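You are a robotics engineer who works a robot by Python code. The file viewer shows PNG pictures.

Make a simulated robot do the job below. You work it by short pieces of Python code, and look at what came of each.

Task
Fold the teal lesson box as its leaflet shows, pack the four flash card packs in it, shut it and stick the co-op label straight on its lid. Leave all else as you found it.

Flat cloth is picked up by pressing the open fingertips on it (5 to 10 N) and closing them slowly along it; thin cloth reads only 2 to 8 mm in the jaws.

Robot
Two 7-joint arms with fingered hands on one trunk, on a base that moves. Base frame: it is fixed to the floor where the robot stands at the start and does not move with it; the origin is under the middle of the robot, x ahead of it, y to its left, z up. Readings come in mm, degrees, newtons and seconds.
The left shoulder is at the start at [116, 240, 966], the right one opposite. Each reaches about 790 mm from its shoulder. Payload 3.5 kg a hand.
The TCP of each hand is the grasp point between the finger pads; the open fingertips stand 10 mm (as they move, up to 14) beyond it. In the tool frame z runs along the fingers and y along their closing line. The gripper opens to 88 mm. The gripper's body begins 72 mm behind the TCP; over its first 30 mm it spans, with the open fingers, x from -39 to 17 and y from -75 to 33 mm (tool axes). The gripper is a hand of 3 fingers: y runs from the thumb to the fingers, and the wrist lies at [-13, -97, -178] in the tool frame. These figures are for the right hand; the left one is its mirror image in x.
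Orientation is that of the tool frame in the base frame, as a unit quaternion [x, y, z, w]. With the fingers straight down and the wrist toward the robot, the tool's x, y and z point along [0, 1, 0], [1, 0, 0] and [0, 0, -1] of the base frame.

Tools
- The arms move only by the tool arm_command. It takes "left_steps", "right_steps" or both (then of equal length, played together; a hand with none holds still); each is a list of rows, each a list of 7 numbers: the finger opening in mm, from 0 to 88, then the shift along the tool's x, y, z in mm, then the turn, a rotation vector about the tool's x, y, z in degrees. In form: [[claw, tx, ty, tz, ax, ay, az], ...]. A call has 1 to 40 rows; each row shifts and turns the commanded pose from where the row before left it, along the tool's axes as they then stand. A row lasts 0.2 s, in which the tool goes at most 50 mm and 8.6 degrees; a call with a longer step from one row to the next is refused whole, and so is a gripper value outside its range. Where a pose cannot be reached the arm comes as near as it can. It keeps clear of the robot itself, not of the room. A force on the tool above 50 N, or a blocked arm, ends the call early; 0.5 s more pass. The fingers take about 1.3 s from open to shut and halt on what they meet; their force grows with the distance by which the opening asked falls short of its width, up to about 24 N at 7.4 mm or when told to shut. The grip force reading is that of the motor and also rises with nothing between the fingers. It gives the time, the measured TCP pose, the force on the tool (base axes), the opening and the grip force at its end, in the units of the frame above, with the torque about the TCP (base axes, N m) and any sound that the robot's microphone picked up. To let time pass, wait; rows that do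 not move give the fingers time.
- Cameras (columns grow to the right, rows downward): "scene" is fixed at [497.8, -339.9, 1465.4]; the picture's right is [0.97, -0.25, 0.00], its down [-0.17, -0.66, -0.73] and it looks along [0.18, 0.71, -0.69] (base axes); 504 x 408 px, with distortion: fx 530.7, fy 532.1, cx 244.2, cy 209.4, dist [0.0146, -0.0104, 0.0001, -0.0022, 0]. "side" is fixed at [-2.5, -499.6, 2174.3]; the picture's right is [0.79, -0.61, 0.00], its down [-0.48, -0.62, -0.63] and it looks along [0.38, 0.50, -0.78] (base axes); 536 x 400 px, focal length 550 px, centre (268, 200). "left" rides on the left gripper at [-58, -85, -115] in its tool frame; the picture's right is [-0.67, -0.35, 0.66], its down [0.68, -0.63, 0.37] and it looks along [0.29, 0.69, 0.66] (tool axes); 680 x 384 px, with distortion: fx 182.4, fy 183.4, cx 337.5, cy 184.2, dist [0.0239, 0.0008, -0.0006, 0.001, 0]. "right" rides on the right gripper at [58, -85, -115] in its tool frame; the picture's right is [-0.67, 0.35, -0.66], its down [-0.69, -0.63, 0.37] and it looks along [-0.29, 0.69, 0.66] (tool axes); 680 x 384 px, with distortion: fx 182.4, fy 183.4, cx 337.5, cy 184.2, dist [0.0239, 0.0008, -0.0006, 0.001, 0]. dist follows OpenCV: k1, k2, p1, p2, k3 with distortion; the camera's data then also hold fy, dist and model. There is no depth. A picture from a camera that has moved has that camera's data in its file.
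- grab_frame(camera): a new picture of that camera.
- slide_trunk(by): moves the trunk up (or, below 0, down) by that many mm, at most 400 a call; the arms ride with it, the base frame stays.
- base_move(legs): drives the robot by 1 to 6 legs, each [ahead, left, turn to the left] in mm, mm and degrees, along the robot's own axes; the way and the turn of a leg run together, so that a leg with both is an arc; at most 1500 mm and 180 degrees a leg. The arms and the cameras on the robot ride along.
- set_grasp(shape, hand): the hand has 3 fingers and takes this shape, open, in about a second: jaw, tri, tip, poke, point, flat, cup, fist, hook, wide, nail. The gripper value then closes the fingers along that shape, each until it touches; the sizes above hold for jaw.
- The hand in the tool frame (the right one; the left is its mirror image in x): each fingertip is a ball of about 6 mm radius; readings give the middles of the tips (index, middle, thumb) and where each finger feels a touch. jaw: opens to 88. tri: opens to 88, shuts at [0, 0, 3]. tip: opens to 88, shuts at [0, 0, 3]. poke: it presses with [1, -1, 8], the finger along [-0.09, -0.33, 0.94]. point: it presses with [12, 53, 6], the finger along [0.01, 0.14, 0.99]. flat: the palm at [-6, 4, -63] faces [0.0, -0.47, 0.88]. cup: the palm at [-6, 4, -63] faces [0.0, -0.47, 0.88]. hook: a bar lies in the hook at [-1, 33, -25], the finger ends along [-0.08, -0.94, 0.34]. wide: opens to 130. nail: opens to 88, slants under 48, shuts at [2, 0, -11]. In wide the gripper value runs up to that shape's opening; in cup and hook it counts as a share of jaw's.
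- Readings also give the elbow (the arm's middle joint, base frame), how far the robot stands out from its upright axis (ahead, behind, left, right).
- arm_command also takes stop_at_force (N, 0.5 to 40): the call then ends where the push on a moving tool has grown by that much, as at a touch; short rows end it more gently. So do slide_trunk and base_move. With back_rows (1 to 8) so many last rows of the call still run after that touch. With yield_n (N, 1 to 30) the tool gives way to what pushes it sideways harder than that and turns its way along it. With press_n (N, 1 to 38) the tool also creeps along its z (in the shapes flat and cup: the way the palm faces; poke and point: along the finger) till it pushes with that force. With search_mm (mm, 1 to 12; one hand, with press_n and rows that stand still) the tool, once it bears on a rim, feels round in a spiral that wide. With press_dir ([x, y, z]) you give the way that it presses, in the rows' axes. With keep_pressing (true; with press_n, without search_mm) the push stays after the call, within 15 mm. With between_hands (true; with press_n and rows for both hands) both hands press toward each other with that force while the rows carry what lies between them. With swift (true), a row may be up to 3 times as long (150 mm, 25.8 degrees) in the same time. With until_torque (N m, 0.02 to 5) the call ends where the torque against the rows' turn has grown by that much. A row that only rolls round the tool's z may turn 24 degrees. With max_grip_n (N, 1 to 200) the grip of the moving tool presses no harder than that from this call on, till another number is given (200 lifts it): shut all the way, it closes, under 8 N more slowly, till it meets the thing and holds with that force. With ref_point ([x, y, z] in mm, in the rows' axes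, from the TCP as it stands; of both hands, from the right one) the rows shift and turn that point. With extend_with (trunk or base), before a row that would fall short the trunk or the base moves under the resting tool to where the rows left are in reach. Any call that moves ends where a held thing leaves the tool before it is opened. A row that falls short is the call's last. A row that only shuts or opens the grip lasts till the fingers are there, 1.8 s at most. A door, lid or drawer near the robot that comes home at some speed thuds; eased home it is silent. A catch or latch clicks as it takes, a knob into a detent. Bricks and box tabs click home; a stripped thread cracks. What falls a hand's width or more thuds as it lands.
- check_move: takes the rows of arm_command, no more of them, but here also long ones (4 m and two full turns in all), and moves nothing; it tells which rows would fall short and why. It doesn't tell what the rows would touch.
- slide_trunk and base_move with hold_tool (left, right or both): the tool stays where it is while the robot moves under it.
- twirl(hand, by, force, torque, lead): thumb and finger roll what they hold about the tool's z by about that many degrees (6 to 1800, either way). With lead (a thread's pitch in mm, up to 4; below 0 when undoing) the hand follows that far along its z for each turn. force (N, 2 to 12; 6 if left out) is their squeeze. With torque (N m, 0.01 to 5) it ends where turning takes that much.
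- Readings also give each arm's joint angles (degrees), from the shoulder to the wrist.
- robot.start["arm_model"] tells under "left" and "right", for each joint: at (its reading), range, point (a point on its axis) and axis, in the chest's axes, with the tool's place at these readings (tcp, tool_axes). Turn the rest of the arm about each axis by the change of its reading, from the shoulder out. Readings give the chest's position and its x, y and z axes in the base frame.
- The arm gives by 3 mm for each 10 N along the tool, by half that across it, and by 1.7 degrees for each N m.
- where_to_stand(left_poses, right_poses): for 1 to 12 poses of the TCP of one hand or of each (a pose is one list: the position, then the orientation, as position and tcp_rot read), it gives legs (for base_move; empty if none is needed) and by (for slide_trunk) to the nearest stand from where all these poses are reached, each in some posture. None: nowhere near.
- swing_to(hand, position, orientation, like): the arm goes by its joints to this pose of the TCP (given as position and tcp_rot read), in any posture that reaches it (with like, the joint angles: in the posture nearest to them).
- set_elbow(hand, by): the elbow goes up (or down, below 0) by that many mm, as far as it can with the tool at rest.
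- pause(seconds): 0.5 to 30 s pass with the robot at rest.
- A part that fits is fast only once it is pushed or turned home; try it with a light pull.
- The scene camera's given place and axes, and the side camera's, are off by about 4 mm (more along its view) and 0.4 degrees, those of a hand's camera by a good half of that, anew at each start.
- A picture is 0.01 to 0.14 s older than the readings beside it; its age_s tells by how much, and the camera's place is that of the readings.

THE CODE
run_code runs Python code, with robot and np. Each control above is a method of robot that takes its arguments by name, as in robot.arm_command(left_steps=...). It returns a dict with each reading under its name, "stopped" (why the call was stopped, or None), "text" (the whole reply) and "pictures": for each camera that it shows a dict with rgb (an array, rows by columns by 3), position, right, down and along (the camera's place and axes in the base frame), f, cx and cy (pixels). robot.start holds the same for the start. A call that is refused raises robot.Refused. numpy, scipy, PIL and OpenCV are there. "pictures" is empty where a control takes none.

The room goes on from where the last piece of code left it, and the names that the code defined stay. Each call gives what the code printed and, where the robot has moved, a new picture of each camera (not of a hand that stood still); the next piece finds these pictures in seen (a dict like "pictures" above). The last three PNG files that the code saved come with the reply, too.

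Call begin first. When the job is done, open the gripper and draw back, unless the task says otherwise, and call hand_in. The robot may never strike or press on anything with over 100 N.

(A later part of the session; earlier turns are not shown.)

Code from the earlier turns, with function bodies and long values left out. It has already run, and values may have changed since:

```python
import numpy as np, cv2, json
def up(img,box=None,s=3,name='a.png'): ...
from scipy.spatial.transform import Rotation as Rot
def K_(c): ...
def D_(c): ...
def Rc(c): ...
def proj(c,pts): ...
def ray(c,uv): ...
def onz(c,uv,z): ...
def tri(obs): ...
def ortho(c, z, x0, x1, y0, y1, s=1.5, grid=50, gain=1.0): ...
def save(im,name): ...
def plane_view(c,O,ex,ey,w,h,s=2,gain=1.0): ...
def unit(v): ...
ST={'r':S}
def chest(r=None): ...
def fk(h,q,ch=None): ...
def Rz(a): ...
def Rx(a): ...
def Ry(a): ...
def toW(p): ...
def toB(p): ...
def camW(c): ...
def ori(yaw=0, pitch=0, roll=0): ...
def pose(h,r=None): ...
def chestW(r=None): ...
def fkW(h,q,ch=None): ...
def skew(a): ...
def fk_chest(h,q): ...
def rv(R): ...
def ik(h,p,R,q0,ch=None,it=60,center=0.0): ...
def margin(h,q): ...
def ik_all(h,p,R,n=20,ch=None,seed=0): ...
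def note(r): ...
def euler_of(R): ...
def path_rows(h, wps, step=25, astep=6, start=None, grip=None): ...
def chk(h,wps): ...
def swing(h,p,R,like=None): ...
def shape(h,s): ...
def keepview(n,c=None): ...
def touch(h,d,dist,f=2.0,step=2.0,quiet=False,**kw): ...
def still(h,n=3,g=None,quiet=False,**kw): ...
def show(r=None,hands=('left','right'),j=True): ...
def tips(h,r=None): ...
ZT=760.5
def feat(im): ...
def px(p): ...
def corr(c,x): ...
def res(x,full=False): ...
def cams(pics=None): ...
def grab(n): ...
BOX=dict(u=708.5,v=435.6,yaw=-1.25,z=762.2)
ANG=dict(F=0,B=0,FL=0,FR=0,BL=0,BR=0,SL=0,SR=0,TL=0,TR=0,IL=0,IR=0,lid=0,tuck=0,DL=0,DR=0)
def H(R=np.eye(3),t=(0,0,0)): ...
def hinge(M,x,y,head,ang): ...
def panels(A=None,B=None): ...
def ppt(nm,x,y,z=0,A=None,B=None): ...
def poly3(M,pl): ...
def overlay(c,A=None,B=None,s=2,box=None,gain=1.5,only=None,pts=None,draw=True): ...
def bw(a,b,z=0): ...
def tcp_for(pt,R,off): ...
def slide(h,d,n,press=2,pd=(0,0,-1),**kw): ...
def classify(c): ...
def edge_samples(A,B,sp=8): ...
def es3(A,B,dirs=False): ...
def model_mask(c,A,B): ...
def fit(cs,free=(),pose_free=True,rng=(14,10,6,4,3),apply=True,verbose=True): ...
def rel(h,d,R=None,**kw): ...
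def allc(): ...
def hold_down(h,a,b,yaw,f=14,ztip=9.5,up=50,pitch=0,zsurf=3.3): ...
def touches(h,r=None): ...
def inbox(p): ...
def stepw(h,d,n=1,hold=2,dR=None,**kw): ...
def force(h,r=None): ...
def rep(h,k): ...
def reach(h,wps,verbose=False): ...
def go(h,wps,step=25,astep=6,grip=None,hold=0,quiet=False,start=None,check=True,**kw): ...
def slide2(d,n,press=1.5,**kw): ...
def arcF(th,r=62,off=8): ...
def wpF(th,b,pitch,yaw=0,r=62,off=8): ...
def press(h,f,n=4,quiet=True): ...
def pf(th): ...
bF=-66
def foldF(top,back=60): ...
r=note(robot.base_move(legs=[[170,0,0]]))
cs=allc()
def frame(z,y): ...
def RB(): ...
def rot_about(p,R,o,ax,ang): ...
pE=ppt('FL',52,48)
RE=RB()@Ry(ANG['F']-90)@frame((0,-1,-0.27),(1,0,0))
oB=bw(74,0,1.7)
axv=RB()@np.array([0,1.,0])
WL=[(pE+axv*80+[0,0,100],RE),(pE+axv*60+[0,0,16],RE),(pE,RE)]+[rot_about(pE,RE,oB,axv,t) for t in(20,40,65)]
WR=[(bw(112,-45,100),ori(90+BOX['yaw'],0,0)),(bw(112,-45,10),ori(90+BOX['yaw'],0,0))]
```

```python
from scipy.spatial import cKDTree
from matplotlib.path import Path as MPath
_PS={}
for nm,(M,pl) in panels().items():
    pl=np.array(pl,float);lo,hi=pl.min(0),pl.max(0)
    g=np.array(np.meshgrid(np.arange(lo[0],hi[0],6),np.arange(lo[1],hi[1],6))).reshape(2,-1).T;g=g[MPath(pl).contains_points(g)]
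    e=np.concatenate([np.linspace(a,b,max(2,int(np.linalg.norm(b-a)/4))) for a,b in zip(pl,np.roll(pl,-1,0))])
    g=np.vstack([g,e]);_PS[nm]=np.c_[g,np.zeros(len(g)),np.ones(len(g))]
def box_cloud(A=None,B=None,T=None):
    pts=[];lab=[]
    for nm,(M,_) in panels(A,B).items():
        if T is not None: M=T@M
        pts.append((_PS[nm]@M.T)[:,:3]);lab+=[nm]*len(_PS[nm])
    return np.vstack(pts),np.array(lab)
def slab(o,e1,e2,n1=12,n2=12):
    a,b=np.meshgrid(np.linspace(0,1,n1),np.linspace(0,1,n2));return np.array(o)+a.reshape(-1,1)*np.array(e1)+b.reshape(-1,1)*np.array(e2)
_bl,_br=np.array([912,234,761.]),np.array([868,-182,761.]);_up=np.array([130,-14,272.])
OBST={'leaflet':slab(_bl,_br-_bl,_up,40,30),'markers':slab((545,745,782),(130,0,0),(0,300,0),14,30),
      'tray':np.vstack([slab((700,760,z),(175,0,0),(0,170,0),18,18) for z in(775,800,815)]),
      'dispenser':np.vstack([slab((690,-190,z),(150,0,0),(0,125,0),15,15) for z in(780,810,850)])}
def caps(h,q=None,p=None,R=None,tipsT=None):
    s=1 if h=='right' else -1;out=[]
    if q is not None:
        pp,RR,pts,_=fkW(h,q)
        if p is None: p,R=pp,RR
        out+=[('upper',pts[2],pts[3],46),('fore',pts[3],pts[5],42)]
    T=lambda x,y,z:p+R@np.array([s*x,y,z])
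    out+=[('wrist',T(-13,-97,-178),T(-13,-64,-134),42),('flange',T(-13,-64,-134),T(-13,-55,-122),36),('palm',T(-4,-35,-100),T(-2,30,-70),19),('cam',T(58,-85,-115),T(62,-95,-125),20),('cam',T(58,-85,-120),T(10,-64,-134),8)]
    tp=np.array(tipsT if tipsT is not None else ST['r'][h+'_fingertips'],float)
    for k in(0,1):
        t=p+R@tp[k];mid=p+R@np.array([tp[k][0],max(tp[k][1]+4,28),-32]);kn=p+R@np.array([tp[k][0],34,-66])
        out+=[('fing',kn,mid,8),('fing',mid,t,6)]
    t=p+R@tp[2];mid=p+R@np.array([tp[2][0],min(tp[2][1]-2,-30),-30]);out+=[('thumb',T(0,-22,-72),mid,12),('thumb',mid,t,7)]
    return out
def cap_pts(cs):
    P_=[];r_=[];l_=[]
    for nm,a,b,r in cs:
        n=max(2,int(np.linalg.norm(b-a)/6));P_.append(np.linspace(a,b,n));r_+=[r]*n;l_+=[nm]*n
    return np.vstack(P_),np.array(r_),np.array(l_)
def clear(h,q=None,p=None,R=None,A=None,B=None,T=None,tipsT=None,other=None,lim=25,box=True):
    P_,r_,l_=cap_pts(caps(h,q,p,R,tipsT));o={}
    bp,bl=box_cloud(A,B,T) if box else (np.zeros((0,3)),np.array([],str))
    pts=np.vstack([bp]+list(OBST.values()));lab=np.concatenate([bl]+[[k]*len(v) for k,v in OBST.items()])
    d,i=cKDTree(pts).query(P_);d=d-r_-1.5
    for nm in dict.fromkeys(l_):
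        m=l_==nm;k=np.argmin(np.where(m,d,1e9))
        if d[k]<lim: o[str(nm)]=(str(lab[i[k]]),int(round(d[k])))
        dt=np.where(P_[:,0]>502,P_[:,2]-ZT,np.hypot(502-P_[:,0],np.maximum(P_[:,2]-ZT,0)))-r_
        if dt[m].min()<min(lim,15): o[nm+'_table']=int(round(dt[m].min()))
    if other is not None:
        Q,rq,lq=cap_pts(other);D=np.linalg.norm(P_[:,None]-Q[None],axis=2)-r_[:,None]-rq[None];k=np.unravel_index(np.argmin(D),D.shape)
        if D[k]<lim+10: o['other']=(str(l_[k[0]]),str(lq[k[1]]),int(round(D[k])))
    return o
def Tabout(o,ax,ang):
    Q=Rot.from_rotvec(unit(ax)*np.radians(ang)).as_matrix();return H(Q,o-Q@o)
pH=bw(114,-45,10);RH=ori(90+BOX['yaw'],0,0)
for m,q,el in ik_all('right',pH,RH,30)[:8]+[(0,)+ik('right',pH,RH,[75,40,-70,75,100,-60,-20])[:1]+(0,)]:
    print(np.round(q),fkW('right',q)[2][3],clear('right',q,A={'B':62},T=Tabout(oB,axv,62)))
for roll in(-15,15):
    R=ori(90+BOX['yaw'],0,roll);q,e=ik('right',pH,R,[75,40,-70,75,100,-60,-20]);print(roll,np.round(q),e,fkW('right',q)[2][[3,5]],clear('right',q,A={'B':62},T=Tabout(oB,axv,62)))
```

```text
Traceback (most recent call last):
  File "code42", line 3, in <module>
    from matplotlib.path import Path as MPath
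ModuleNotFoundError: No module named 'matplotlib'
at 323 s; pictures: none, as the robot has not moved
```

```python
from scipy.spatial import cKDTree
_PS={}
for nm,(M,pl) in panels().items():
    pl=np.array(pl,float);lo,hi=pl.min(0),pl.max(0)
    g=np.array(np.meshgrid(np.arange(lo[0],hi[0],6),np.arange(lo[1],hi[1],6))).reshape(2,-1).T
    g=g[[cv2.pointPolygonTest(pl.astype(np.float32),(float(x),float(y)),False)>=0 for x,y in g]]
    e=np.concatenate([np.linspace(a,b,max(2,int(np.linalg.norm(b-a)/4))) for a,b in zip(pl,np.roll(pl,-1,0))])
    g=np.vstack([g,e]);_PS[nm]=np.c_[g,np.zeros(len(g)),np.ones(len(g))]
def box_cloud(A=None,B=None,T=None):
    pts=[];lab=[]
    for nm,(M,_) in panels(A,B).items():
        if T is not None: M=T@M
        pts.append((_PS[nm]@M.T)[:,:3]);lab+=[nm]*len(_PS[nm])
    return np.vstack(pts),np.array(lab)
def slab(o,e1,e2,n1=12,n2=12):
    a,b=np.meshgrid(np.linspace(0,1,n1),np.linspace(0,1,n2));return np.array(o)+a.reshape(-1,1)*np.array(e1)+b.reshape(-1,1)*np.array(e2)
_bl,_br=np.array([912,234,761.]),np.array([868,-182,761.]);_up=np.array([130,-14,272.])
OBST={'leaflet':slab(_bl,_br-_bl,_up,40,30),'markers':slab((545,745,782),(130,0,0),(0,300,0),14,30),
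      'tray':np.vstack([slab((700,760,z),(175,0,0),(0,170,0),18,18) for z in(775,800,815)]),
      'dispenser':np.vstack([slab((690,-190,z),(150,0,0),(0,125,0),15,15) for z in(780,810,850)])}
def caps(h,q=None,p=None,R=None,tipsT=None):
    s=1 if h=='right' else -1;out=[]
    if q is not None:
        pp,RR,pts,_=fkW(h,q)
        if p is None: p,R=pp,RR
        out+=[('upper',pts[2],pts[3],46),('fore',pts[3],pts[5],42)]
    T=lambda x,y,z:p+R@np.array([s*x,y,z])
    out+=[('wrist',T(-13,-97,-178),T(-13,-72,-145),42),('flange',T(-13,-68,-140),T(-13,-60,-130),36),('palm',T(-4,-35,-100),T(-2,30,-70),19),('cam',T(58,-85,-115),T(62,-95,-125),20),('cam',T(58,-85,-120),T(10,-64,-134),8)]
    tp=np.array(tipsT if tipsT is not None else ST['r'][h+'_fingertips'],float)
    for k in(0,1):
        t=p+R@tp[k];mid=p+R@np.array([tp[k][0],max(tp[k][1]+4,28),-32]);kn=p+R@np.array([tp[k][0],34,-66])
        out+=[('fing',kn,mid,8),('fing',mid,t,6)]
    t=p+R@tp[2];mid=p+R@np.array([tp[2][0],min(tp[2][1]+3,-30),-30]);out+=[('thumb',T(0,-22,-72),mid,12),('thumb',mid,t,7)]
    return out
def cap_pts(cs):
    P_=[];r_=[];l_=[]
    for nm,a,b,r in cs:
        n=max(2,int(np.linalg.norm(b-a)/6));P_.append(np.linspace(a,b,n));r_+=[r]*n;l_+=[nm]*n
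    return np.vstack(P_),np.array(r_),np.array(l_)
def clear(h,q=None,p=None,R=None,A=None,B=None,T=None,tipsT=None,other=None,lim=25,box=True):
    P_,r_,l_=cap_pts(caps(h,q,p,R,tipsT));o={}
    bp,bl=box_cloud(A,B,T) if box else (np.zeros((0,3)),np.array([],str))
    pts=np.vstack([bp]+list(OBST.values()));lab=np.concatenate([bl]+[[k]*len(v) for k,v in OBST.items()])
    d,i=cKDTree(pts).query(P_);d=d-r_-1.5
    for nm in dict.fromkeys(l_):
        m=l_==nm;k=np.argmin(np.where(m,d,1e9))
        if d[k]<lim: o[str(nm)]=(str(lab[i[k]]),int(round(d[k])))
        dt=np.where(P_[:,0]>502,P_[:,2]-ZT,np.hypot(502-P_[:,0],np.maximum(P_[:,2]-ZT,0)))-r_
        if dt[m].min()<min(lim,15): o[str(nm)+'_table']=int(round(dt[m].min()))
    if other is not None:
        Q,rq,lq=cap_pts(other);D=np.linalg.norm(P_[:,None]-Q[None],axis=2)-r_[:,None]-rq[None];k=np.unravel_index(np.argmin(D),D.shape)
        if D[k]<lim+10: o['other']=(str(l_[k[0]]),str(lq[k[1]]),int(round(D[k])))
    return o
def Tabout(o,ax,ang):
    Q=Rot.from_rotvec(unit(ax)*np.radians(ang)).as_matrix();return H(Q,o-Q@o)
pH=bw(114,-45,10);RH=ori(90+BOX['yaw'],0,0)
for q in [o[1] for o in ik_all('right',pH,RH,30)[:8]]+[ik('right',pH,RH,[75,40,-70,75,100,-60,-20])[0]]:
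    print(np.round(q),fkW('right',q)[2][3],clear('right',q,A={'B':62},T=Tabout(oB,axv,62)))
for roll in(-15,15):
    R=ori(90+BOX['yaw'],0,roll);q,e=ik('right',pH,R,[75,40,-70,75,100,-60,-20]);print(roll,np.round(q),e,fkW('right',q)[2][[3,5]],clear('right',q,A={'B':62},T=Tabout(oB,axv,62)))
```

```text
[ 80.  41. -85.  75. -76.  52. 106.] [ 546.   108.8 1053.4] {'fore': ('FR', 7), 'wrist': ('F', 11), 'flange': ('F', 18), 'cam': ('FR', -4), 'fing': ('B', -2), 'fing_table': 1, 'thumb': ('B', -1), 'thumb_table': 2}
[  67.   36.  -61.   75. -103.   69.  106.] [523.2 108.2 991.6] {'fore': ('FR', -2), 'wrist': ('F', 11), 'flange': ('F', 18), 'cam': ('FR', -4), 'fing': ('B', -2), 'fing_table': 1, 'thumb': ('B', -1), 'thumb_table': 2}
[ 62.  33. -52.  75. 110. -76. -33.] [514.2 114.5 970.2] {'fore': ('FR', -6), 'wrist': ('F', 11), 'flange': ('F', 18), 'cam': ('FR', -4), 'fing': ('B', -2), 'fing_table': 1, 'thumb': ('B', -1), 'thumb_table': 2}
[  59.   30.  -46.   75. -120.   82.  102.] [506.7 122.2 953.8] {'fore': ('FR', -11), 'wrist': ('F', 11), 'flange': ('F', 18), 'cam': ('FR', -4), 'fing': ('B', -2), 'fing_table': 1, 'thumb': ('B', -1), 'thumb_table': 2}
[  50.   16.  -20.   74.   94. -105.  -27.] [477.1 175.2 901. ] {'fore': ('FR', -27), 'wrist': ('F', 11), 'flange': ('F', 18), 'cam': ('FR', -4), 'fing': ('B', -2), 'fing_table': 1, 'thumb': ('B', -1), 'thumb_table': 2}
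[  98.   37. -117.   75.  -30.   37.   87.] [ 565.8  147.2 1125.5] {'fore': ('FR', 15), 'wrist': ('F', 11), 'flange': ('F', 18), 'cam': ('FR', -4), 'fing': ('B', -2), 'fing_table': 1, 'thumb': ('B', -1), 'thumb_table': 2}
[  48.    3.   -2.   74.   84. -121.  -28.] [460.  229.2 883.7] {'fore': ('FR', -32), 'wrist': ('F', 11), 'flange': ('F', 18), 'cam': ('FR', -4), 'fing': ('B', -2), 'fing_table': 1, 'thumb': ('B', -1), 'thumb_table': 2}
[ 103.   34. -126.   75.  -13.   35.   76.] [ 569.   166.2 1143.2] {'fore': ('FR', 16), 'wrist': ('F', 11), 'flange': ('F', 18), 'cam': ('FR', -4), 'fing': ('B', -2), 'fing_table': 1, 'thumb': ('B', -1), 'thumb_table': 2}
[ 70.  38. -66.  75. 118. -65. -37.] [ 529.1  105.8 1006.3] {'fore': ('FR', 0), 'wrist': ('F', 11), 'flange': ('F', 18), 'cam': ('FR', -4), 'fing': ('B', -2), 'fing_table': 1, 'thumb': ('B', -1), 'thumb_table': 2}
-15 [ 66.  43. -67.  89.  97. -50. -34.] 0.002644212890045399 [[ 513.3   75.9 1002.6]
 [ 683.8  300.2  945.6]] {'fore': ('FR', -19), 'wrist': ('FR', -29), 'flange': ('F', -15), 'cam': ('SR', -14), 'fing': ('B', -3), 'fing_table': 0, 'thumb': ('B', -1), 'thumb_table': 2}
15 [ 74.  30. -66.  56. 136. -83. -37.] 0.006525257693168835 [[ 543.7  150.6 1008.4]
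 [ 775.7  305.3  939. ]] {'fore': ('FR', 11), 'cam': ('FR', 1), 'fing': ('B', -4), 'fing_table': -2, 'thumb': ('B', -1), 'thumb_table': 2}
at 323 s; pictures: none, as the robot has not moved
```

```python
for yaw,roll,pit,a,b in [(90,22,0,120,-45),(105,15,0,120,-45),(105,22,0,120,-45),(120,10,0,116,-50),(90,28,0,118,-45),(100,20,0,118,-60)]:
    R=ori(yaw+BOX['yaw'],pit,roll);p=bw(a,b,10)
    q,e=ik('right',p,R,[75,40,-70,75,100,-60,-20]);print((yaw,roll,pit,a,b),np.round(q),round(e,1),fkW('right',q)[2][3],{k:v for k,v in clear('right',q,A={'B':60},T=Tabout(oB,axv,60)).items() if k[:4] not in('fing','thum')})
```

```text
(90, 22, 0, 120, -45) [ 77.  22. -66.  38. 145. -94. -37.] 0.0 [ 550.7  192.4 1010.9] {'fore': ('FR', 12), 'cam': ('FR', 24)}
(105, 15, 0, 120, -45) [  79.   20.  -67.   36.  145. -100.  -49.] 0.0 [ 553.5  207.3 1016.9] {'fore': ('FR', 14)}
(105, 22, 0, 120, -45) [  83.   11.  -75.   16.  160. -111.  -50.] 6.5 [ 552.   261.4 1024.9] {'fore': ('FR', 15)}
(120, 10, 0, 116, -50) [  80.   19.  -68.   36.  146. -106.  -60.] 0.0 [ 554.8  215.3 1020.3] {'fore': ('FR', 16)}
(90, 28, 0, 118, -45) [  81.   12.  -66.   15.  154. -108.  -39.] 0.0 [ 550.7  252.3 1017.1] {'fore': ('FR', 6)}
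(100, 20, 0, 118, -60) [  78.   20.  -67.   32.  149. -103.  -45.] 0.0 [ 553.3  207.1 1016.2] {'fore': ('FR', 15)}
at 323 s; pictures: none, as the robot has not moved
```

```python
r=note(robot.base_move(legs=[[25,0,0]]));print(chestW()[0])
RH=ori(100+BOX['yaw'],1,18);pH=bw(118,-48,0)
go('right',[(pH+[0,0,110],RH)],quiet=True)
def elbow_to(h,z):
    r=note(robot.set_elbow(hand=h,by=float(z-ST['r'][h+'_elbow'][2])));print(h,'elbow',toW(r[h+'_elbow']),np.round(r[h+'_joint angles']))
elbow_to('right',1090)
go('right',[(pH+[0,0,22],RH)],quiet=True)
touch('right',(0,0,-1),18,2,1.0);press('right',18,quiet=False)
def q_(h): return np.array(ST['r'][h+'_joint angles'])
print(toW(ST['r']['right_elbow']),[inbox(t) for t in tips('right')],clear('right',q_('right'),*pose('right'),A={'B':60},T=Tabout(oB,axv,60)))
cs=allc();fit(cs,['F'])
pE=ppt('FL',52,48);RE=RB()@Ry(ANG['F']-90)@frame((0,-1,-0.3),(1,0,0));oB=bw(74,0,1.7);axv=RB()@np.array([0,1.,0])
go('left',[(pE+axv*70+[30,0,130],RE,36),(pE+axv*45+[0,0,15],RE)],quiet=True);show()
print(clear('left',q_('left'),*pose('left')))
save(overlay(grab('left')),'a.png')
```

```text
[ 238.1  447.8 1113.3]
right elbow [ 583.8  128.8 1089.1] [ 87.  38. -77.  67. 156. -90. -34.]
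STOPPED: stopped in row 10 (right hand): the force on the tool changed by as much as was asked; the commanded pose now lies on the row's line, as far along as 
R [714.4 395.2 774.9] ypr [103.6   1.   18.2] F [-0.9 -0.8 -0.2] w 82.3 g 0.0 q [ 76  30 -70  55 145 -91 -40]
R [715.7 394.9 771.6] ypr [103.3   2.6  17.5] F [ 1.3 -2.3 12.8] w 81.6 g 0.0 q [ 74  29 -69  54 145 -91 -43]
  | right_touch: [-, [-10.9, 53.7, 9.7], [-1.6, -51.2, 6.4]]
[ 569.3  154.9 1011.3] [array([103.5,  -2.8,  11.7]), array([114.9,   2.6,   8. ]), array([126.2, -99. ,   7.7])] {'fore': ('FR', 24), 'fing': ('B', -1), 'fing_table': 2, 'thumb': ('B', -2), 'thumb_table': 1}
fit {'u': (595.5, 0.2), 'v': (437.3, 0.3), 'yaw': (3.3, 0.0), 'F': (94.5, 0.5)} n [126, 69, 125, 153] med 0.26
L [513.2 641.5 825.4] ypr [  3.3  -4.7 -73.3] F [ 0.6 -0.9 -0.4] w 34.7 g 0.1 q [-24  53  -8 129 121 -24   8]
R [714.2 396.1 772.4] ypr [103.7   2.7  17.4] F [-2.6 -2.9 16.5] w 80.1 g 0.0 q [ 75  29 -68  53 146 -92 -43]
  | right_touch: [-, [-13.8, 51.7, 9.5], -]
{'fing': ('FL', 24)}
at 340 s; pictures: scene, right, left, side, a.png
```

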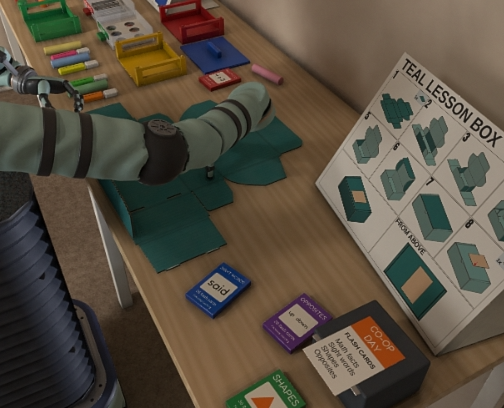

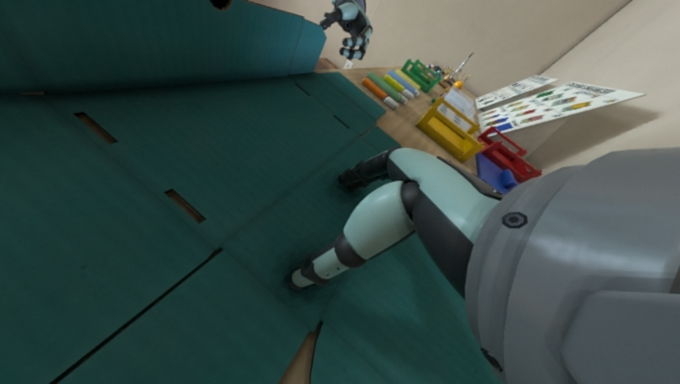

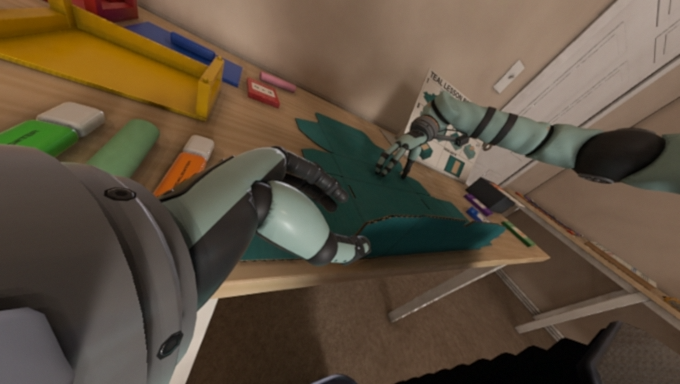

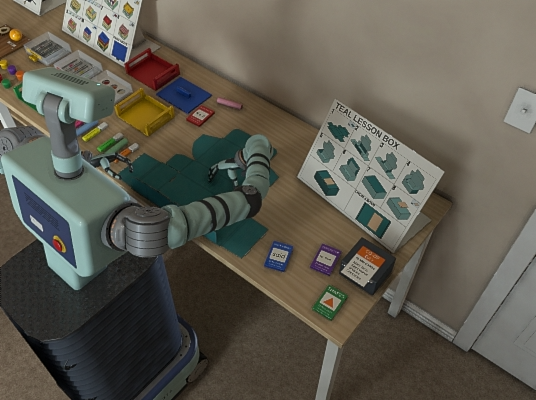

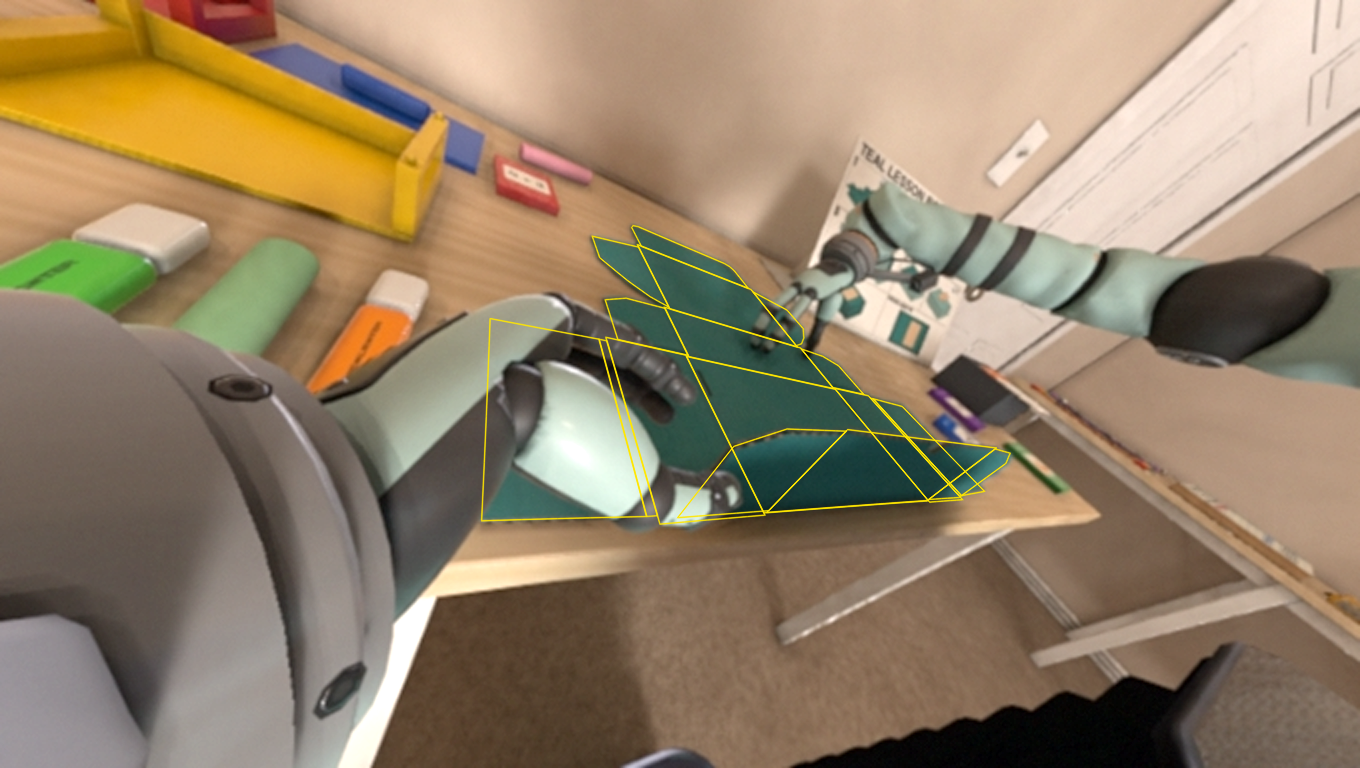

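```python
go('left',[(pE,RE)],step=8,quiet=True)
still('left',3,g=0);print(touches('left'))
for t in (5,10,20,30):
    go('left',[rot_about(pE,RE,oB,axv,t)],step=5,hold=3,quiet=True);print(t,force('left'),toW(ST['r']['left_moment']).round(2).tolist(),force('right'),ST['r']['left_gripper_width'])
c=grab('side');save(overlay(c,s=4,box=(60,100,320,300),draw=False),'a.png')
```

```text
L [516.1 595.3 809.3] ypr [  3.4  -4.2 -73.5] F [ 0.  -0.5  0.3] w 0.0 g 23.9 q [-16  55 -22 130 106 -11  14]
  | left_touch: [[-4.3, -2.0, 3.4], [12.2, 0.0, 2.4], [0.2, -3.7, 1.6]]
  | right_touch: [-, [-12.9, 52.6, 8.9], -]
[array([514.6, 590.7, 812.6]), array([515.2, 596.4, 797. ]), array([512.5, 593.6, 808.9])]
5 [ 0.2 -2.3 -1.1] [-0.02, -0.02, 0.06] [-1.  -2.  16.8] 0.0
10 [ 0.5 -2.5 -1.4] [0.0, -0.03, 0.08] [-1.2 -0.9 17.6] 0.0
20 [-0.2 -2.4 -2. ] [0.02, -0.06, -0.01] [-0.7  0.2 17.7] 0.0
30 [-0.2  0.9 -2.4] [0.01, -0.03, 0.05] [-0.4 -0.9 18.2] 0.0
at 353 s; pictures: scene, left, side, a.png
```

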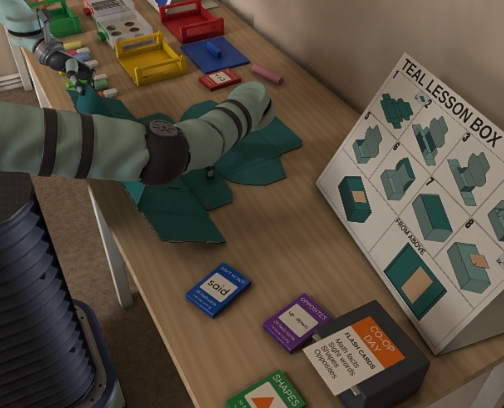

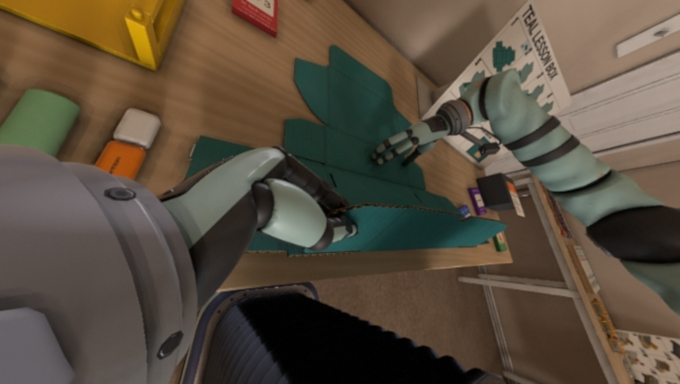

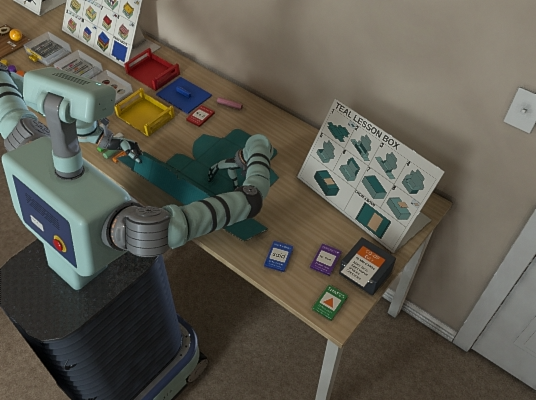

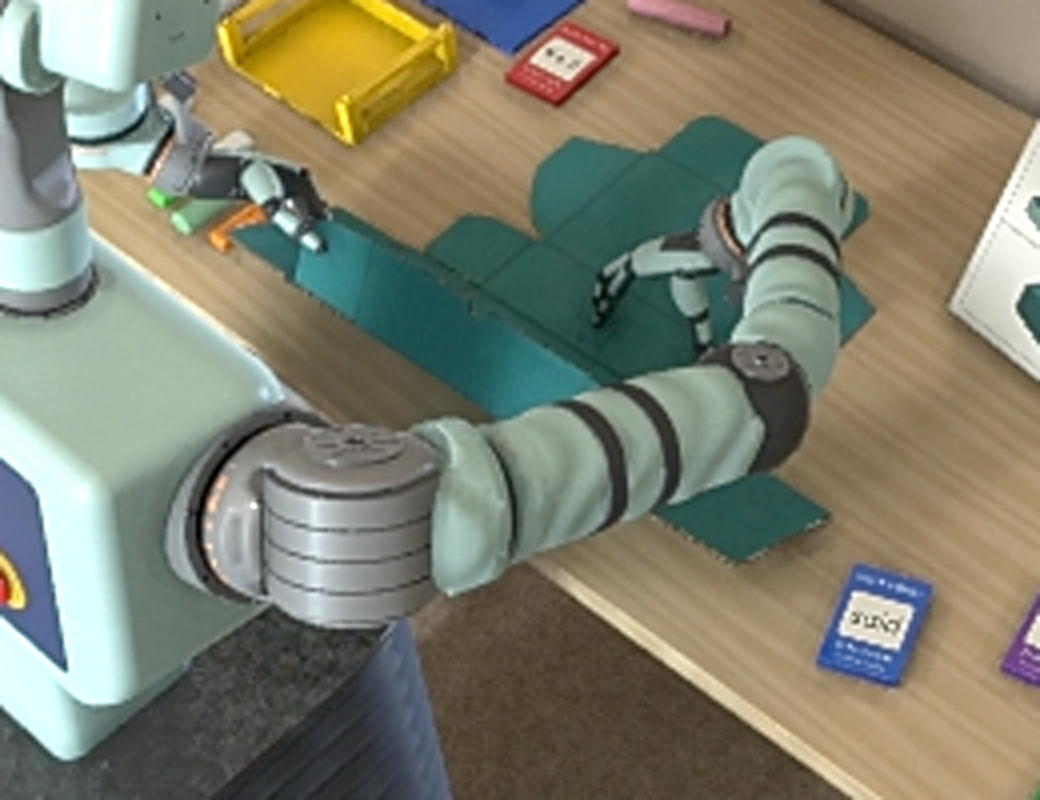

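```python
for t in (40,50,56,62):
    go('left',[rot_about(pE,RE,oB,axv,t)],step=5,hold=3,quiet=True);print(t,force('left'),toW(ST['r']['left_moment']).round(2).tolist(),force('right'),ST['r']['left_gripper_width'],clear('right',q_('right'),*pose('right'),A={'B':t},T=Tabout(oB,axv,t)).get('fore'))
c=grab('side');save(overlay(c,s=4,box=(60,100,320,300),draw=False),'a.png')
c=grab('left');save(overlay(c,s=2,draw=False),'b.png')
for t in (50,40,30):
    go('left',[rot_about(pE,RE,oB,axv,t)],step=5,hold=3,quiet=True);print(t,force('left'),force('right'))
```

```text
40 [-0.8  2.2 -2. ] [0.02, -0.02, -0.02] [-0.6 -1.8 18.9] 0.0 None
50 [-1.1  3.7 -2.1] [0.0, -0.04, -0.01] [-1.1 -0.7 16.9] 0.0 None
56 [-1.   3.7 -1.4] [-0.01, -0.01, 0.01] [-0.4 -2.  18.9] 0.0 None
62 [-1.   3.1 -1.2] [-0.0, -0.01, -0.01] [ 0.8 -1.9 18.4] 0.0 ('FR', 20)
50 [ 0.1  1.5 -1.1] [ 2.  -3.7 19.1]
40 [ 0.4  0.4 -0.9] [ 0.5 -3.3 18.5]
30 [ 1.7 -3.4 -0.1] [-0.3 -2.4 17.2]
at 371 s; pictures: scene, side, a.png, b.png
```

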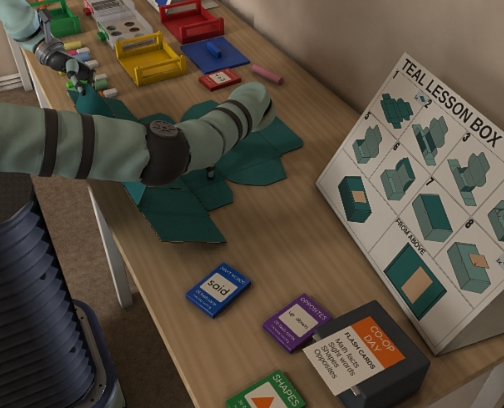

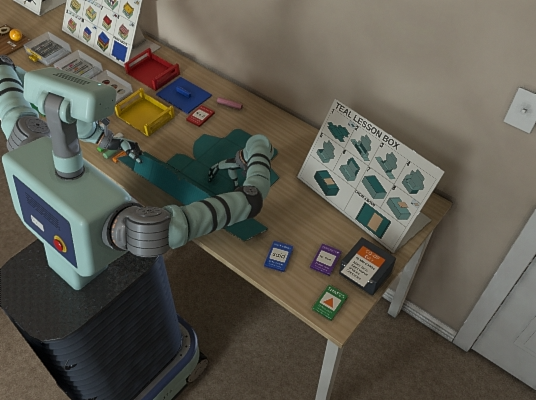

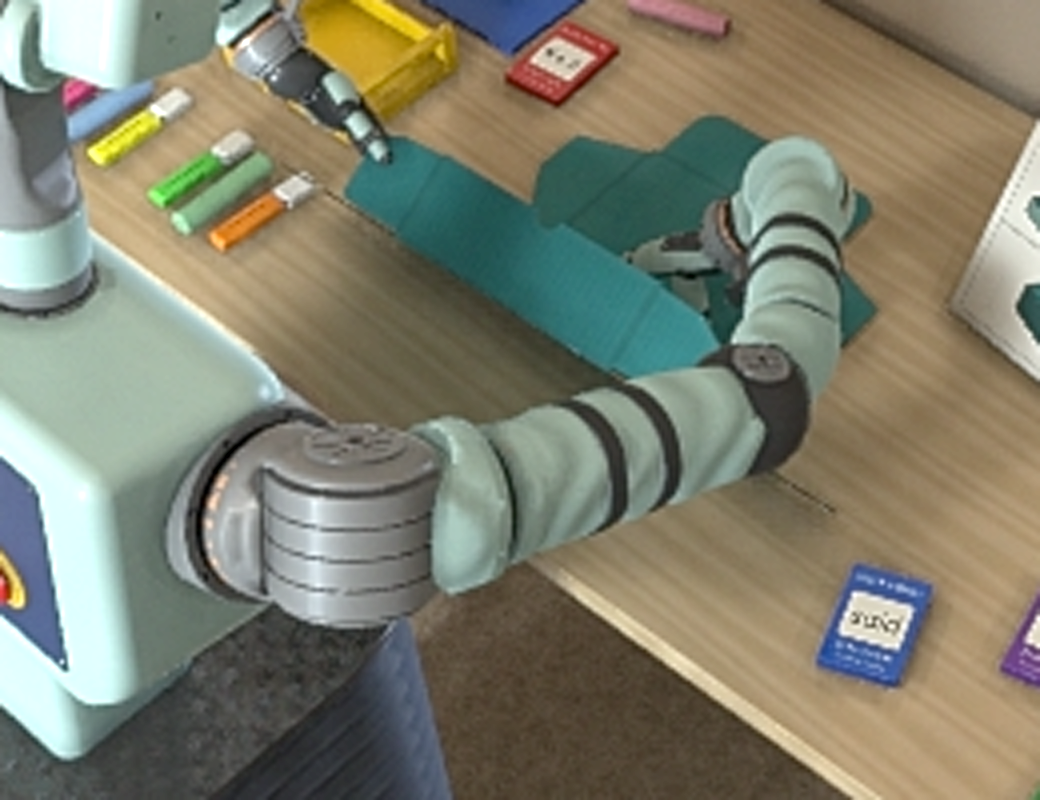

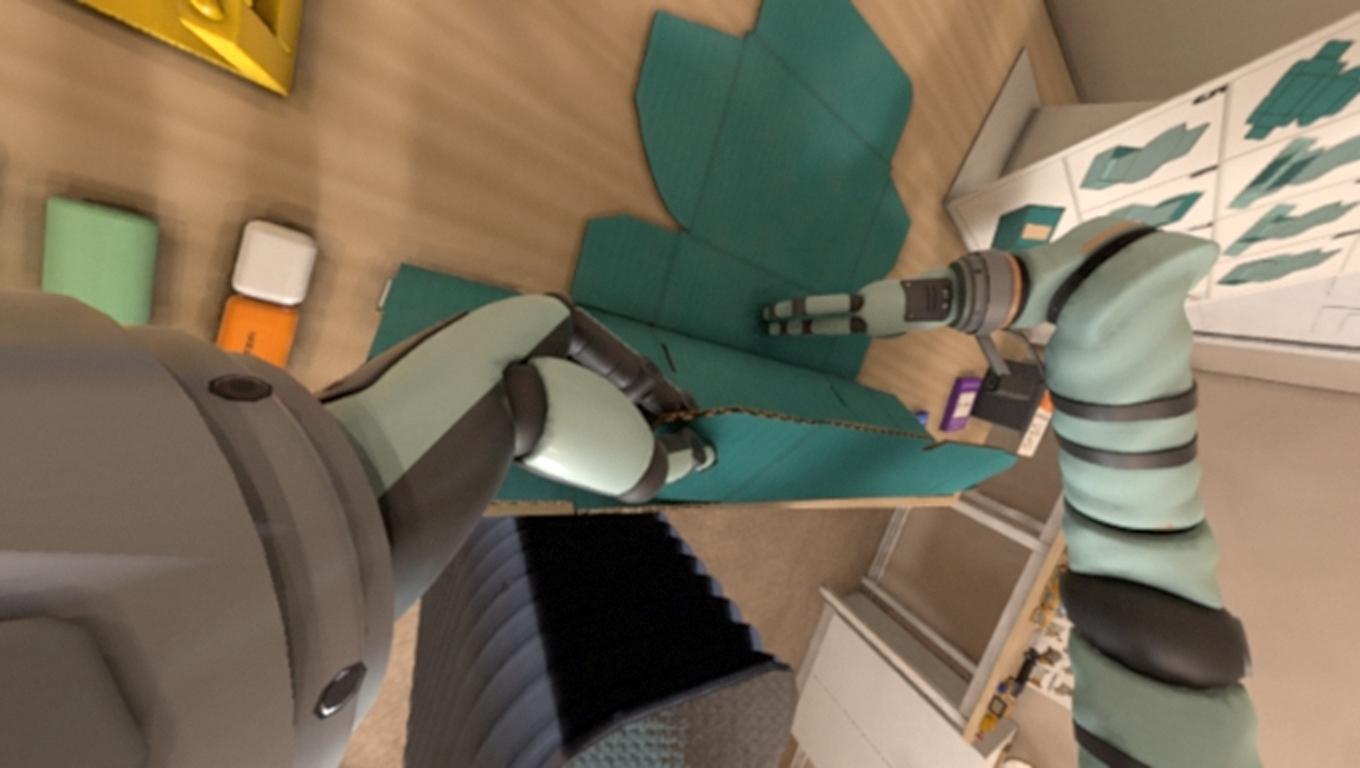

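```python
p,R=pose('right')
go('right',[(p+[0,0,40],R),(p+[-10,-60,150],ori(85,10,8)),(bw(40,-290,200),ori(70,20))],quiet=True)
for t in (20,10,3,0):
    go('left',[rot_about(pE,RE,oB,axv,t)],step=5,hold=2,quiet=True);print(t,force('left'))
ANG['B']=25;cs=allc();fit(cs,['F','B','lid','FL'],rng=(25,20,14,10,6,4,3))
save(overlay(cs[2],s=3,box=(20,30,340,300)),'b.png')
```

```text
20 [-0.   0.   0.3]
10 [-0.1  0.1 -0.4]
3 [-0.3 -0.4 -0.4]
0 [-0.1  0.3  2.2]
fit {'u': (592.9, 0.2), 'v': (436.2, 0.2), 'yaw': (2.5, 0.1), 'F': (89.8, 0.3), 'B': (29.8, 0.4), 'lid': (-0.9, 0.6), 'FL': (-7.0, 1.2)} n [164, 130, 132, 134] med 0.3
at 383 s; pictures: scene, right, left, side, b.png
```

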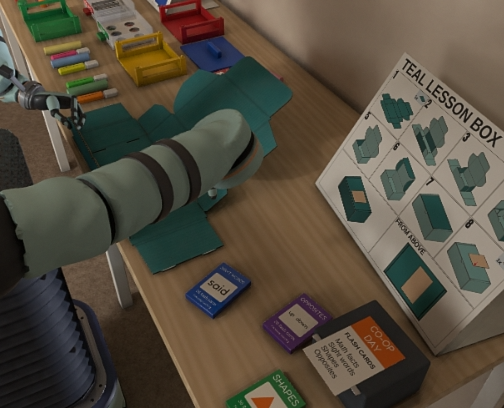

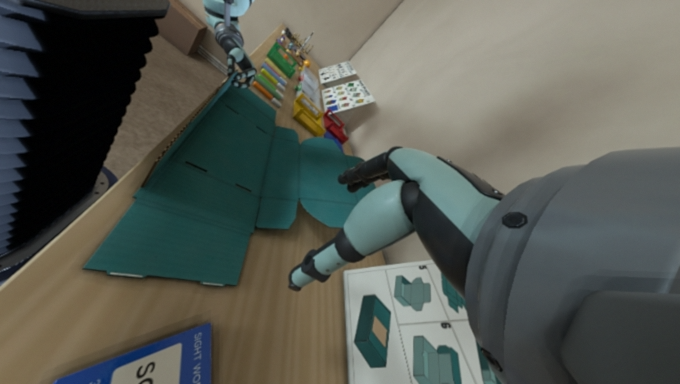

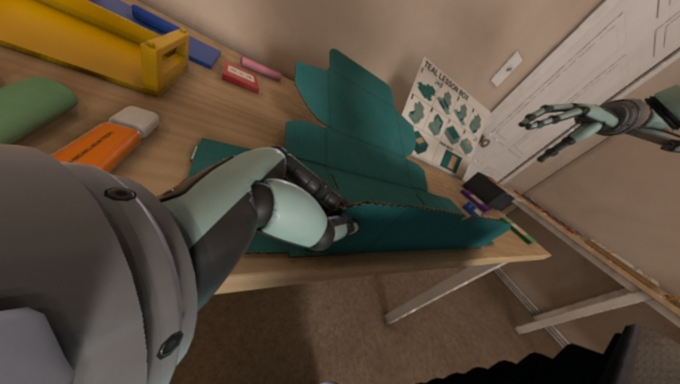

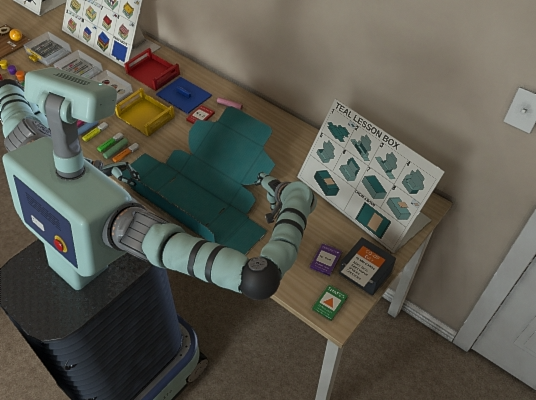

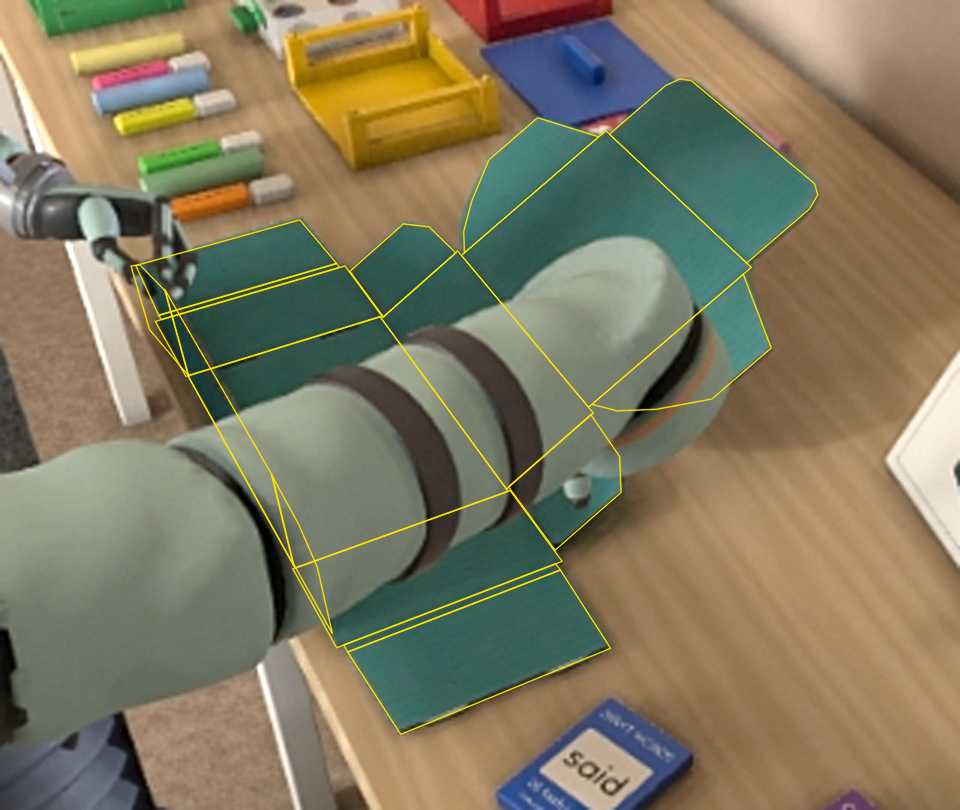

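```python
still('left',2,g=36,quiet=True)
go('left',[(pE+axv*50+[0,0,15],RE),(pE+axv*70+[30,0,130],RE)],quiet=True)
cs=allc();fit(cs,['F','B','lid','FL'],rng=(14,10,6,4,3))
r=note(robot.base_move(legs=[[-50,0,0]]));print(chestW()[0])
FJ={'right':np.array([-2,49.5,2.5]),'left':np.array([2,49.5,2.5])}
SHUT={'right':[[5,6,3],[-9,6,3],[0,-7,3]],'left':[[-5,6,3],[9,6,3],[0,-7,3]]}
OPEN={'right':[[5,49,2],[-9,50,3],[0,-50,1]],'left':[[-5,49,2],[9,50,3],[0,-50,1]]}
def AB(th,th0):
    k=np.clip((th-th0)/30,0,1);return dict(B=th,lid=17*k,DR=12*k)
def wpB(th,th0=30,off=9,out=0):
    A=AB(th,th0);pt=ppt('DR',46-out,95,-off,A);ro=(th+A['lid']-90)*0.5
    R=RB()@Ry(-ro)@frame((0,1,-0.3),(1,0,0));return (tcp_for(pt,R,FJ['right']),R)
RHL=ori(-90+BOX['yaw'],30);pHL=bw(-33,82,12)
for B_ in(30,122):
    q,e=ik('left',pHL,RHL,q_('left'));print(np.round(q),e,clear('left',q,A=AB(B_,30),tipsT=SHUT['left']))
W_=[wpB(30,30,16,-50),wpB(30,30,16)]+[wpB(t) for t in(45,60,80,100,122)]
print(reach('right',W_,True));chk('right',W_)
q=q_('right')
for t in(30,60,90,122):
    p,R=wpB(t);q,e=ik('right',p,R,q);print(t,clear('right',q,p,R,A=AB(t,30),tipsT=OPEN['right']))
```

```text
fit {'u': (593.3, 0.2), 'v': (436.2, 0.2), 'yaw': (2.3, 0.1), 'F': (90.8, 0.3), 'B': (29.8, 0.7), 'lid': (-1.8, 1.0), 'FL': (-2.3, 1.2)} n [160, 148, 152, 155] med 0.38
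[ 184.   447.6 1113.1]
[  74.   61. -102.  106.   11.   26.   35.] 0.0005087380510997986 {'palm': ('F', 23), 'cam': ('FL', 14), 'fing': ('base', 3), 'fing_table': 6, 'thumb': ('base', -3), 'thumb_table': -1}
[  74.   61. -102.  106.   11.   26.   35.] 0.0005087380510997986 {'wrist': ('DL', 2), 'flange': ('DL', -7), 'palm': ('lid', 6), 'cam': ('FL', 14), 'fing': ('base', 3), 'fing_table': 6, 'thumb': ('base', -3), 'thumb_table': -1}
    [790.8 241.2 861.4] q [ 50  38 -15  57 120 -78  58] err 0.0 elbow [446.1  63.4 948.2] wrist [733.4  64.8 943.6]
    [788.7 291.2 861.4] q [ 50  34 -15  63 112 -74  63] err 0.0 elbow [446.2  81.  934.2] wrist [731.4 114.7 943.6]
    [741.5 288.6 908.6] q [ 38  39 -10  87 107 -68  65] err 0.0 elbow [396.4  46.  911.7] wrist [668.8 111.5 975.9]
    [683.7 286.1 929.8] q [ 26  39  -4 105 103 -61  61] err 0.0 elbow [338.5  29.6 887.3] wrist [599.  108.5 979.5]
    [625.  283.7 931.8] q [ 13  36   1 117 102 -57  50] err 0.0 elbow [274.4  31.4 864.1] wrist [533.  105.8 964.8]
    [567.6 281.3 913.3] q [  0  29   5 124 107 -55  30] err 0.0 elbow [200.9  56.6 843.8] wrist [471.4 103.3 928.6]
    [514.4 279.2 871.1] q [-12  18   8 123 121 -61   1] err 0.0 elbow [131.9 109.3 833.1] wrist [417.2 101.1 866.4]
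(np.float64(9.33725612195301e-12), array([-11.7,  18.1,   7.7, 122.9, 121. , -61.2,   0.6]))
every row is in reach
right fingertips at the last pose, as now bent (base frame): [[487.0, 395.0, 894.0], [496.0, 393.0, 883.0], [403.0, 370.0, 850.0]]
30 {'fing': ('DR', -3)}
60 {'fing': ('DR', 1)}
90 {'fing': ('DR', 1)}
122 {'fing': ('DR', 0)}
at 388 s; pictures: scene, right, left, side
```

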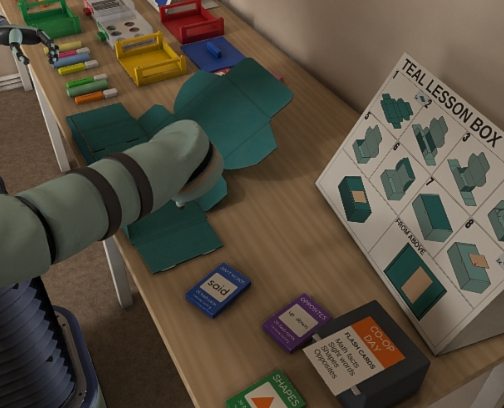

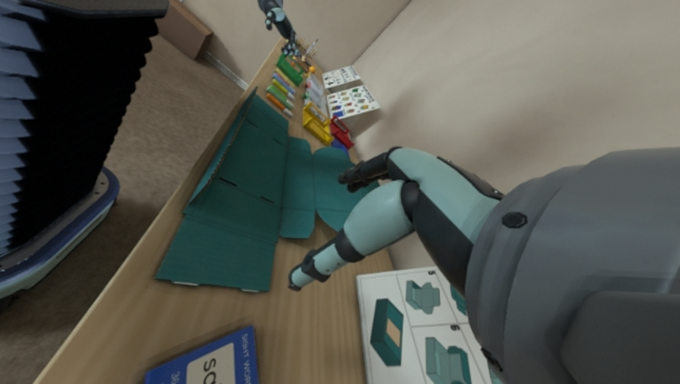

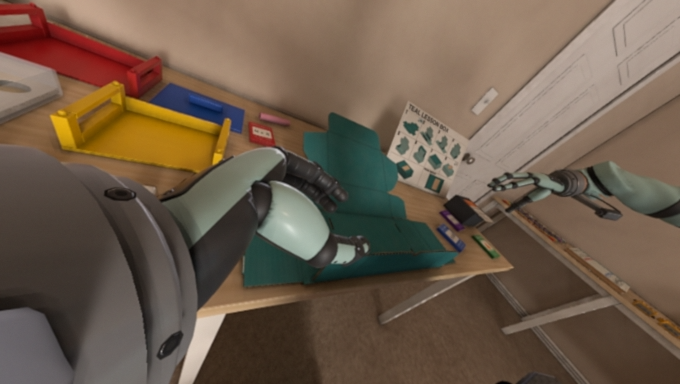

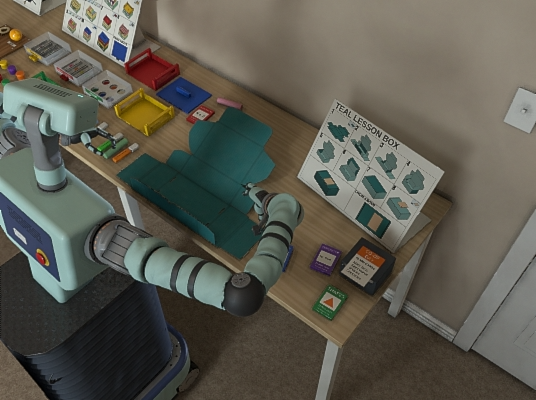

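```python
qL0=[60,45,-35,100,100,-80,0]
for a,b,pit,tp in [(-38,104,25,SHUT),(-38,104,15,SHUT),(-40,148,1,OPEN),(-40,152,1,OPEN),(-42,104,30,SHUT),(-10,200,1,OPEN)]:
    R=ori(-90+BOX['yaw'],pit);p=bw(a,b,11);q,e=ik('left',p,R,qL0)
    print((a,b,pit),np.round(q),round(e),{k:v for k,v in clear('left',q,p,R,A=AB(123,30),tipsT=tp['left']).items()})
```

```text
(-38, 104, 25) [ 23.  42. -28. 107. 113. -67. -44.] 0 {'wrist': ('DL', 15), 'flange': ('DL', 5), 'palm': ('DL', 6), 'fing': ('base', 2), 'fing_table': 5, 'thumb': ('base', -5), 'thumb_table': -2}
(-38, 104, 15) [ 29.  45. -33. 111. 103. -69. -30.] 0 {'wrist': ('DL', -2), 'flange': ('DL', -13), 'palm': ('DL', -3), 'cam': ('DL', 20), 'fing': ('base', 1), 'fing_table': 4, 'thumb': ('base', -3), 'thumb_table': -1}
(-40, 148, 1) [ 33.  52. -37. 115. 100. -77. -17.] 0 {'wrist': ('DL', 15), 'flange': ('DL', 5), 'palm': ('DL', -7), 'fing': ('base', 0), 'fing_table': 3, 'thumb': ('TL', -1), 'thumb_table': 2}
(-40, 152, 1) [ 33.  52. -36. 115. 100. -77. -18.] 0 {'wrist': ('DL', 19), 'flange': ('DL', 9), 'palm': ('DL', -5), 'fing': ('base', 0), 'fing_table': 3, 'thumb': ('TL', 0), 'thumb_table': 2}
(-42, 104, 30) [ 21.  41. -26. 106. 118. -67. -50.] 0 {'wrist': ('DL', 25), 'flange': ('DL', 15), 'palm': ('DL', 10), 'fing': ('base', 2), 'fing_table': 5, 'thumb': ('base', -5), 'thumb_table': -2}
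(-10, 200, 1) [ 32.  56. -32. 108. 109. -79. -28.] 0 {'palm': ('DL', 0), 'fing': ('SL', 0), 'fing_table': 3, 'thumb': ('IL', 0), 'thumb_table': 2}
at 388 s; pictures: none, as the robot has not moved
```

```python
RHL=ori(-90+BOX['yaw'],27);pHL=bw(-38,100,0)
go('left',[(pHL+[0,30,150],RHL,0)],quiet=True);show(hands=('left',))
go('left',[(pHL+[0,0,100],RHL),(pHL+[0,0,22],RHL)],quiet=True)
touch('left',(0,0,-1),16,2,1.0);press('left',20,quiet=False)
cs=allc();fit(cs,['F','B','lid'])
p,R=wpB(30,30,20,-50)
go('right',[(p+[-40,-20,70],R),(p,R),wpB(30,30,20)],step=15,quiet=True);show(hands=('right',))
for t in(35,50,65,80):
    go('right',[wpB(t)],step=6,hold=3,quiet=True);print(t,force('right'),force('left'),[None if x is None else inbox(x) for x in touches('right')])
ANG.update(AB(80,30));cs=allc();fit(cs,['B','lid','DR'],rng=(20,14,10,6,4,3))
save(overlay(cs[2],s=3,box=(20,0,340,300)),'b.png')
```

```text
L [553.  564.6 911.1] ypr [-87.6  26.9  -0.1] F [-0.3  0.9  0.1] w 0.1 g 23.8 q [ 88  83 -97 124 -17  29  74]
STOPPED: stopped in row 12 (left hand): the force on the tool changed by as much as was asked; the commanded pose now lies on the row's line, as far along as t
L [551.7 535.3 772. ] ypr [-87.8  27.1   0.2] F [ 0.8 -0.4  1. ] w 0.1 g 23.9 q [ 65  66 -91 110 -16  22  59]
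L [551.6 535.  771.1] ypr [-87.8  27.4   0.3] F [ 0.3  0.1 14.9] w 0.1 g 24.3 q [ 65  65 -91 109 -16  23  59]
  | left_touch: [[-5.7, -1.0, 3.0], [8.3, -0.3, 4.9], -]
fit {'u': (592.3, 0.2), 'v': (435.6, 0.3), 'yaw': (2.3, 0.1), 'F': (90.7, 0.5), 'B': (29.3, 0.7), 'lid': (0.1, 1.0)} n [89, 109, 145, 163] med 0.41
R [790.1 291.5 858.8] ypr [  2.3 -30.   73.1] F [0.2 0.5 0.5] w 87.8 g 0.1 q [ 58  49 -47  65 136 -54  51]
35 [ 0.1  0.3 -0.4] [ 0.3 -0.1 19.7] [array([ 213.2, -171.1,  119.1]), None, None]
50 [ 0.8 -0.  -0.5] [-0.2 -0.2 19.4] [array([ 160.1, -172.2,  162.3]), None, None]
65 [ 1.5 -0.7 -0.7] [-0.9 -0.5 19.6] [array([ 107.2, -147.3,  174.2]), None, None]
80 [ 1.1 -0.5 -0.5] [-1.  -0.5 19.5] [array([  59. , -147.4,  178.5]), None, None]
fit {'u': (590.4, 0.2), 'v': (433.2, 0.6), 'yaw': (1.2, 0.1), 'B': (88.1, 0.4), 'lid': (6.0, 0.5), 'DR': (8.6, 0.8)} n [145, 117, 134, 126] med 0.42
at 416 s; pictures: scene, right, left, side, b.png
```

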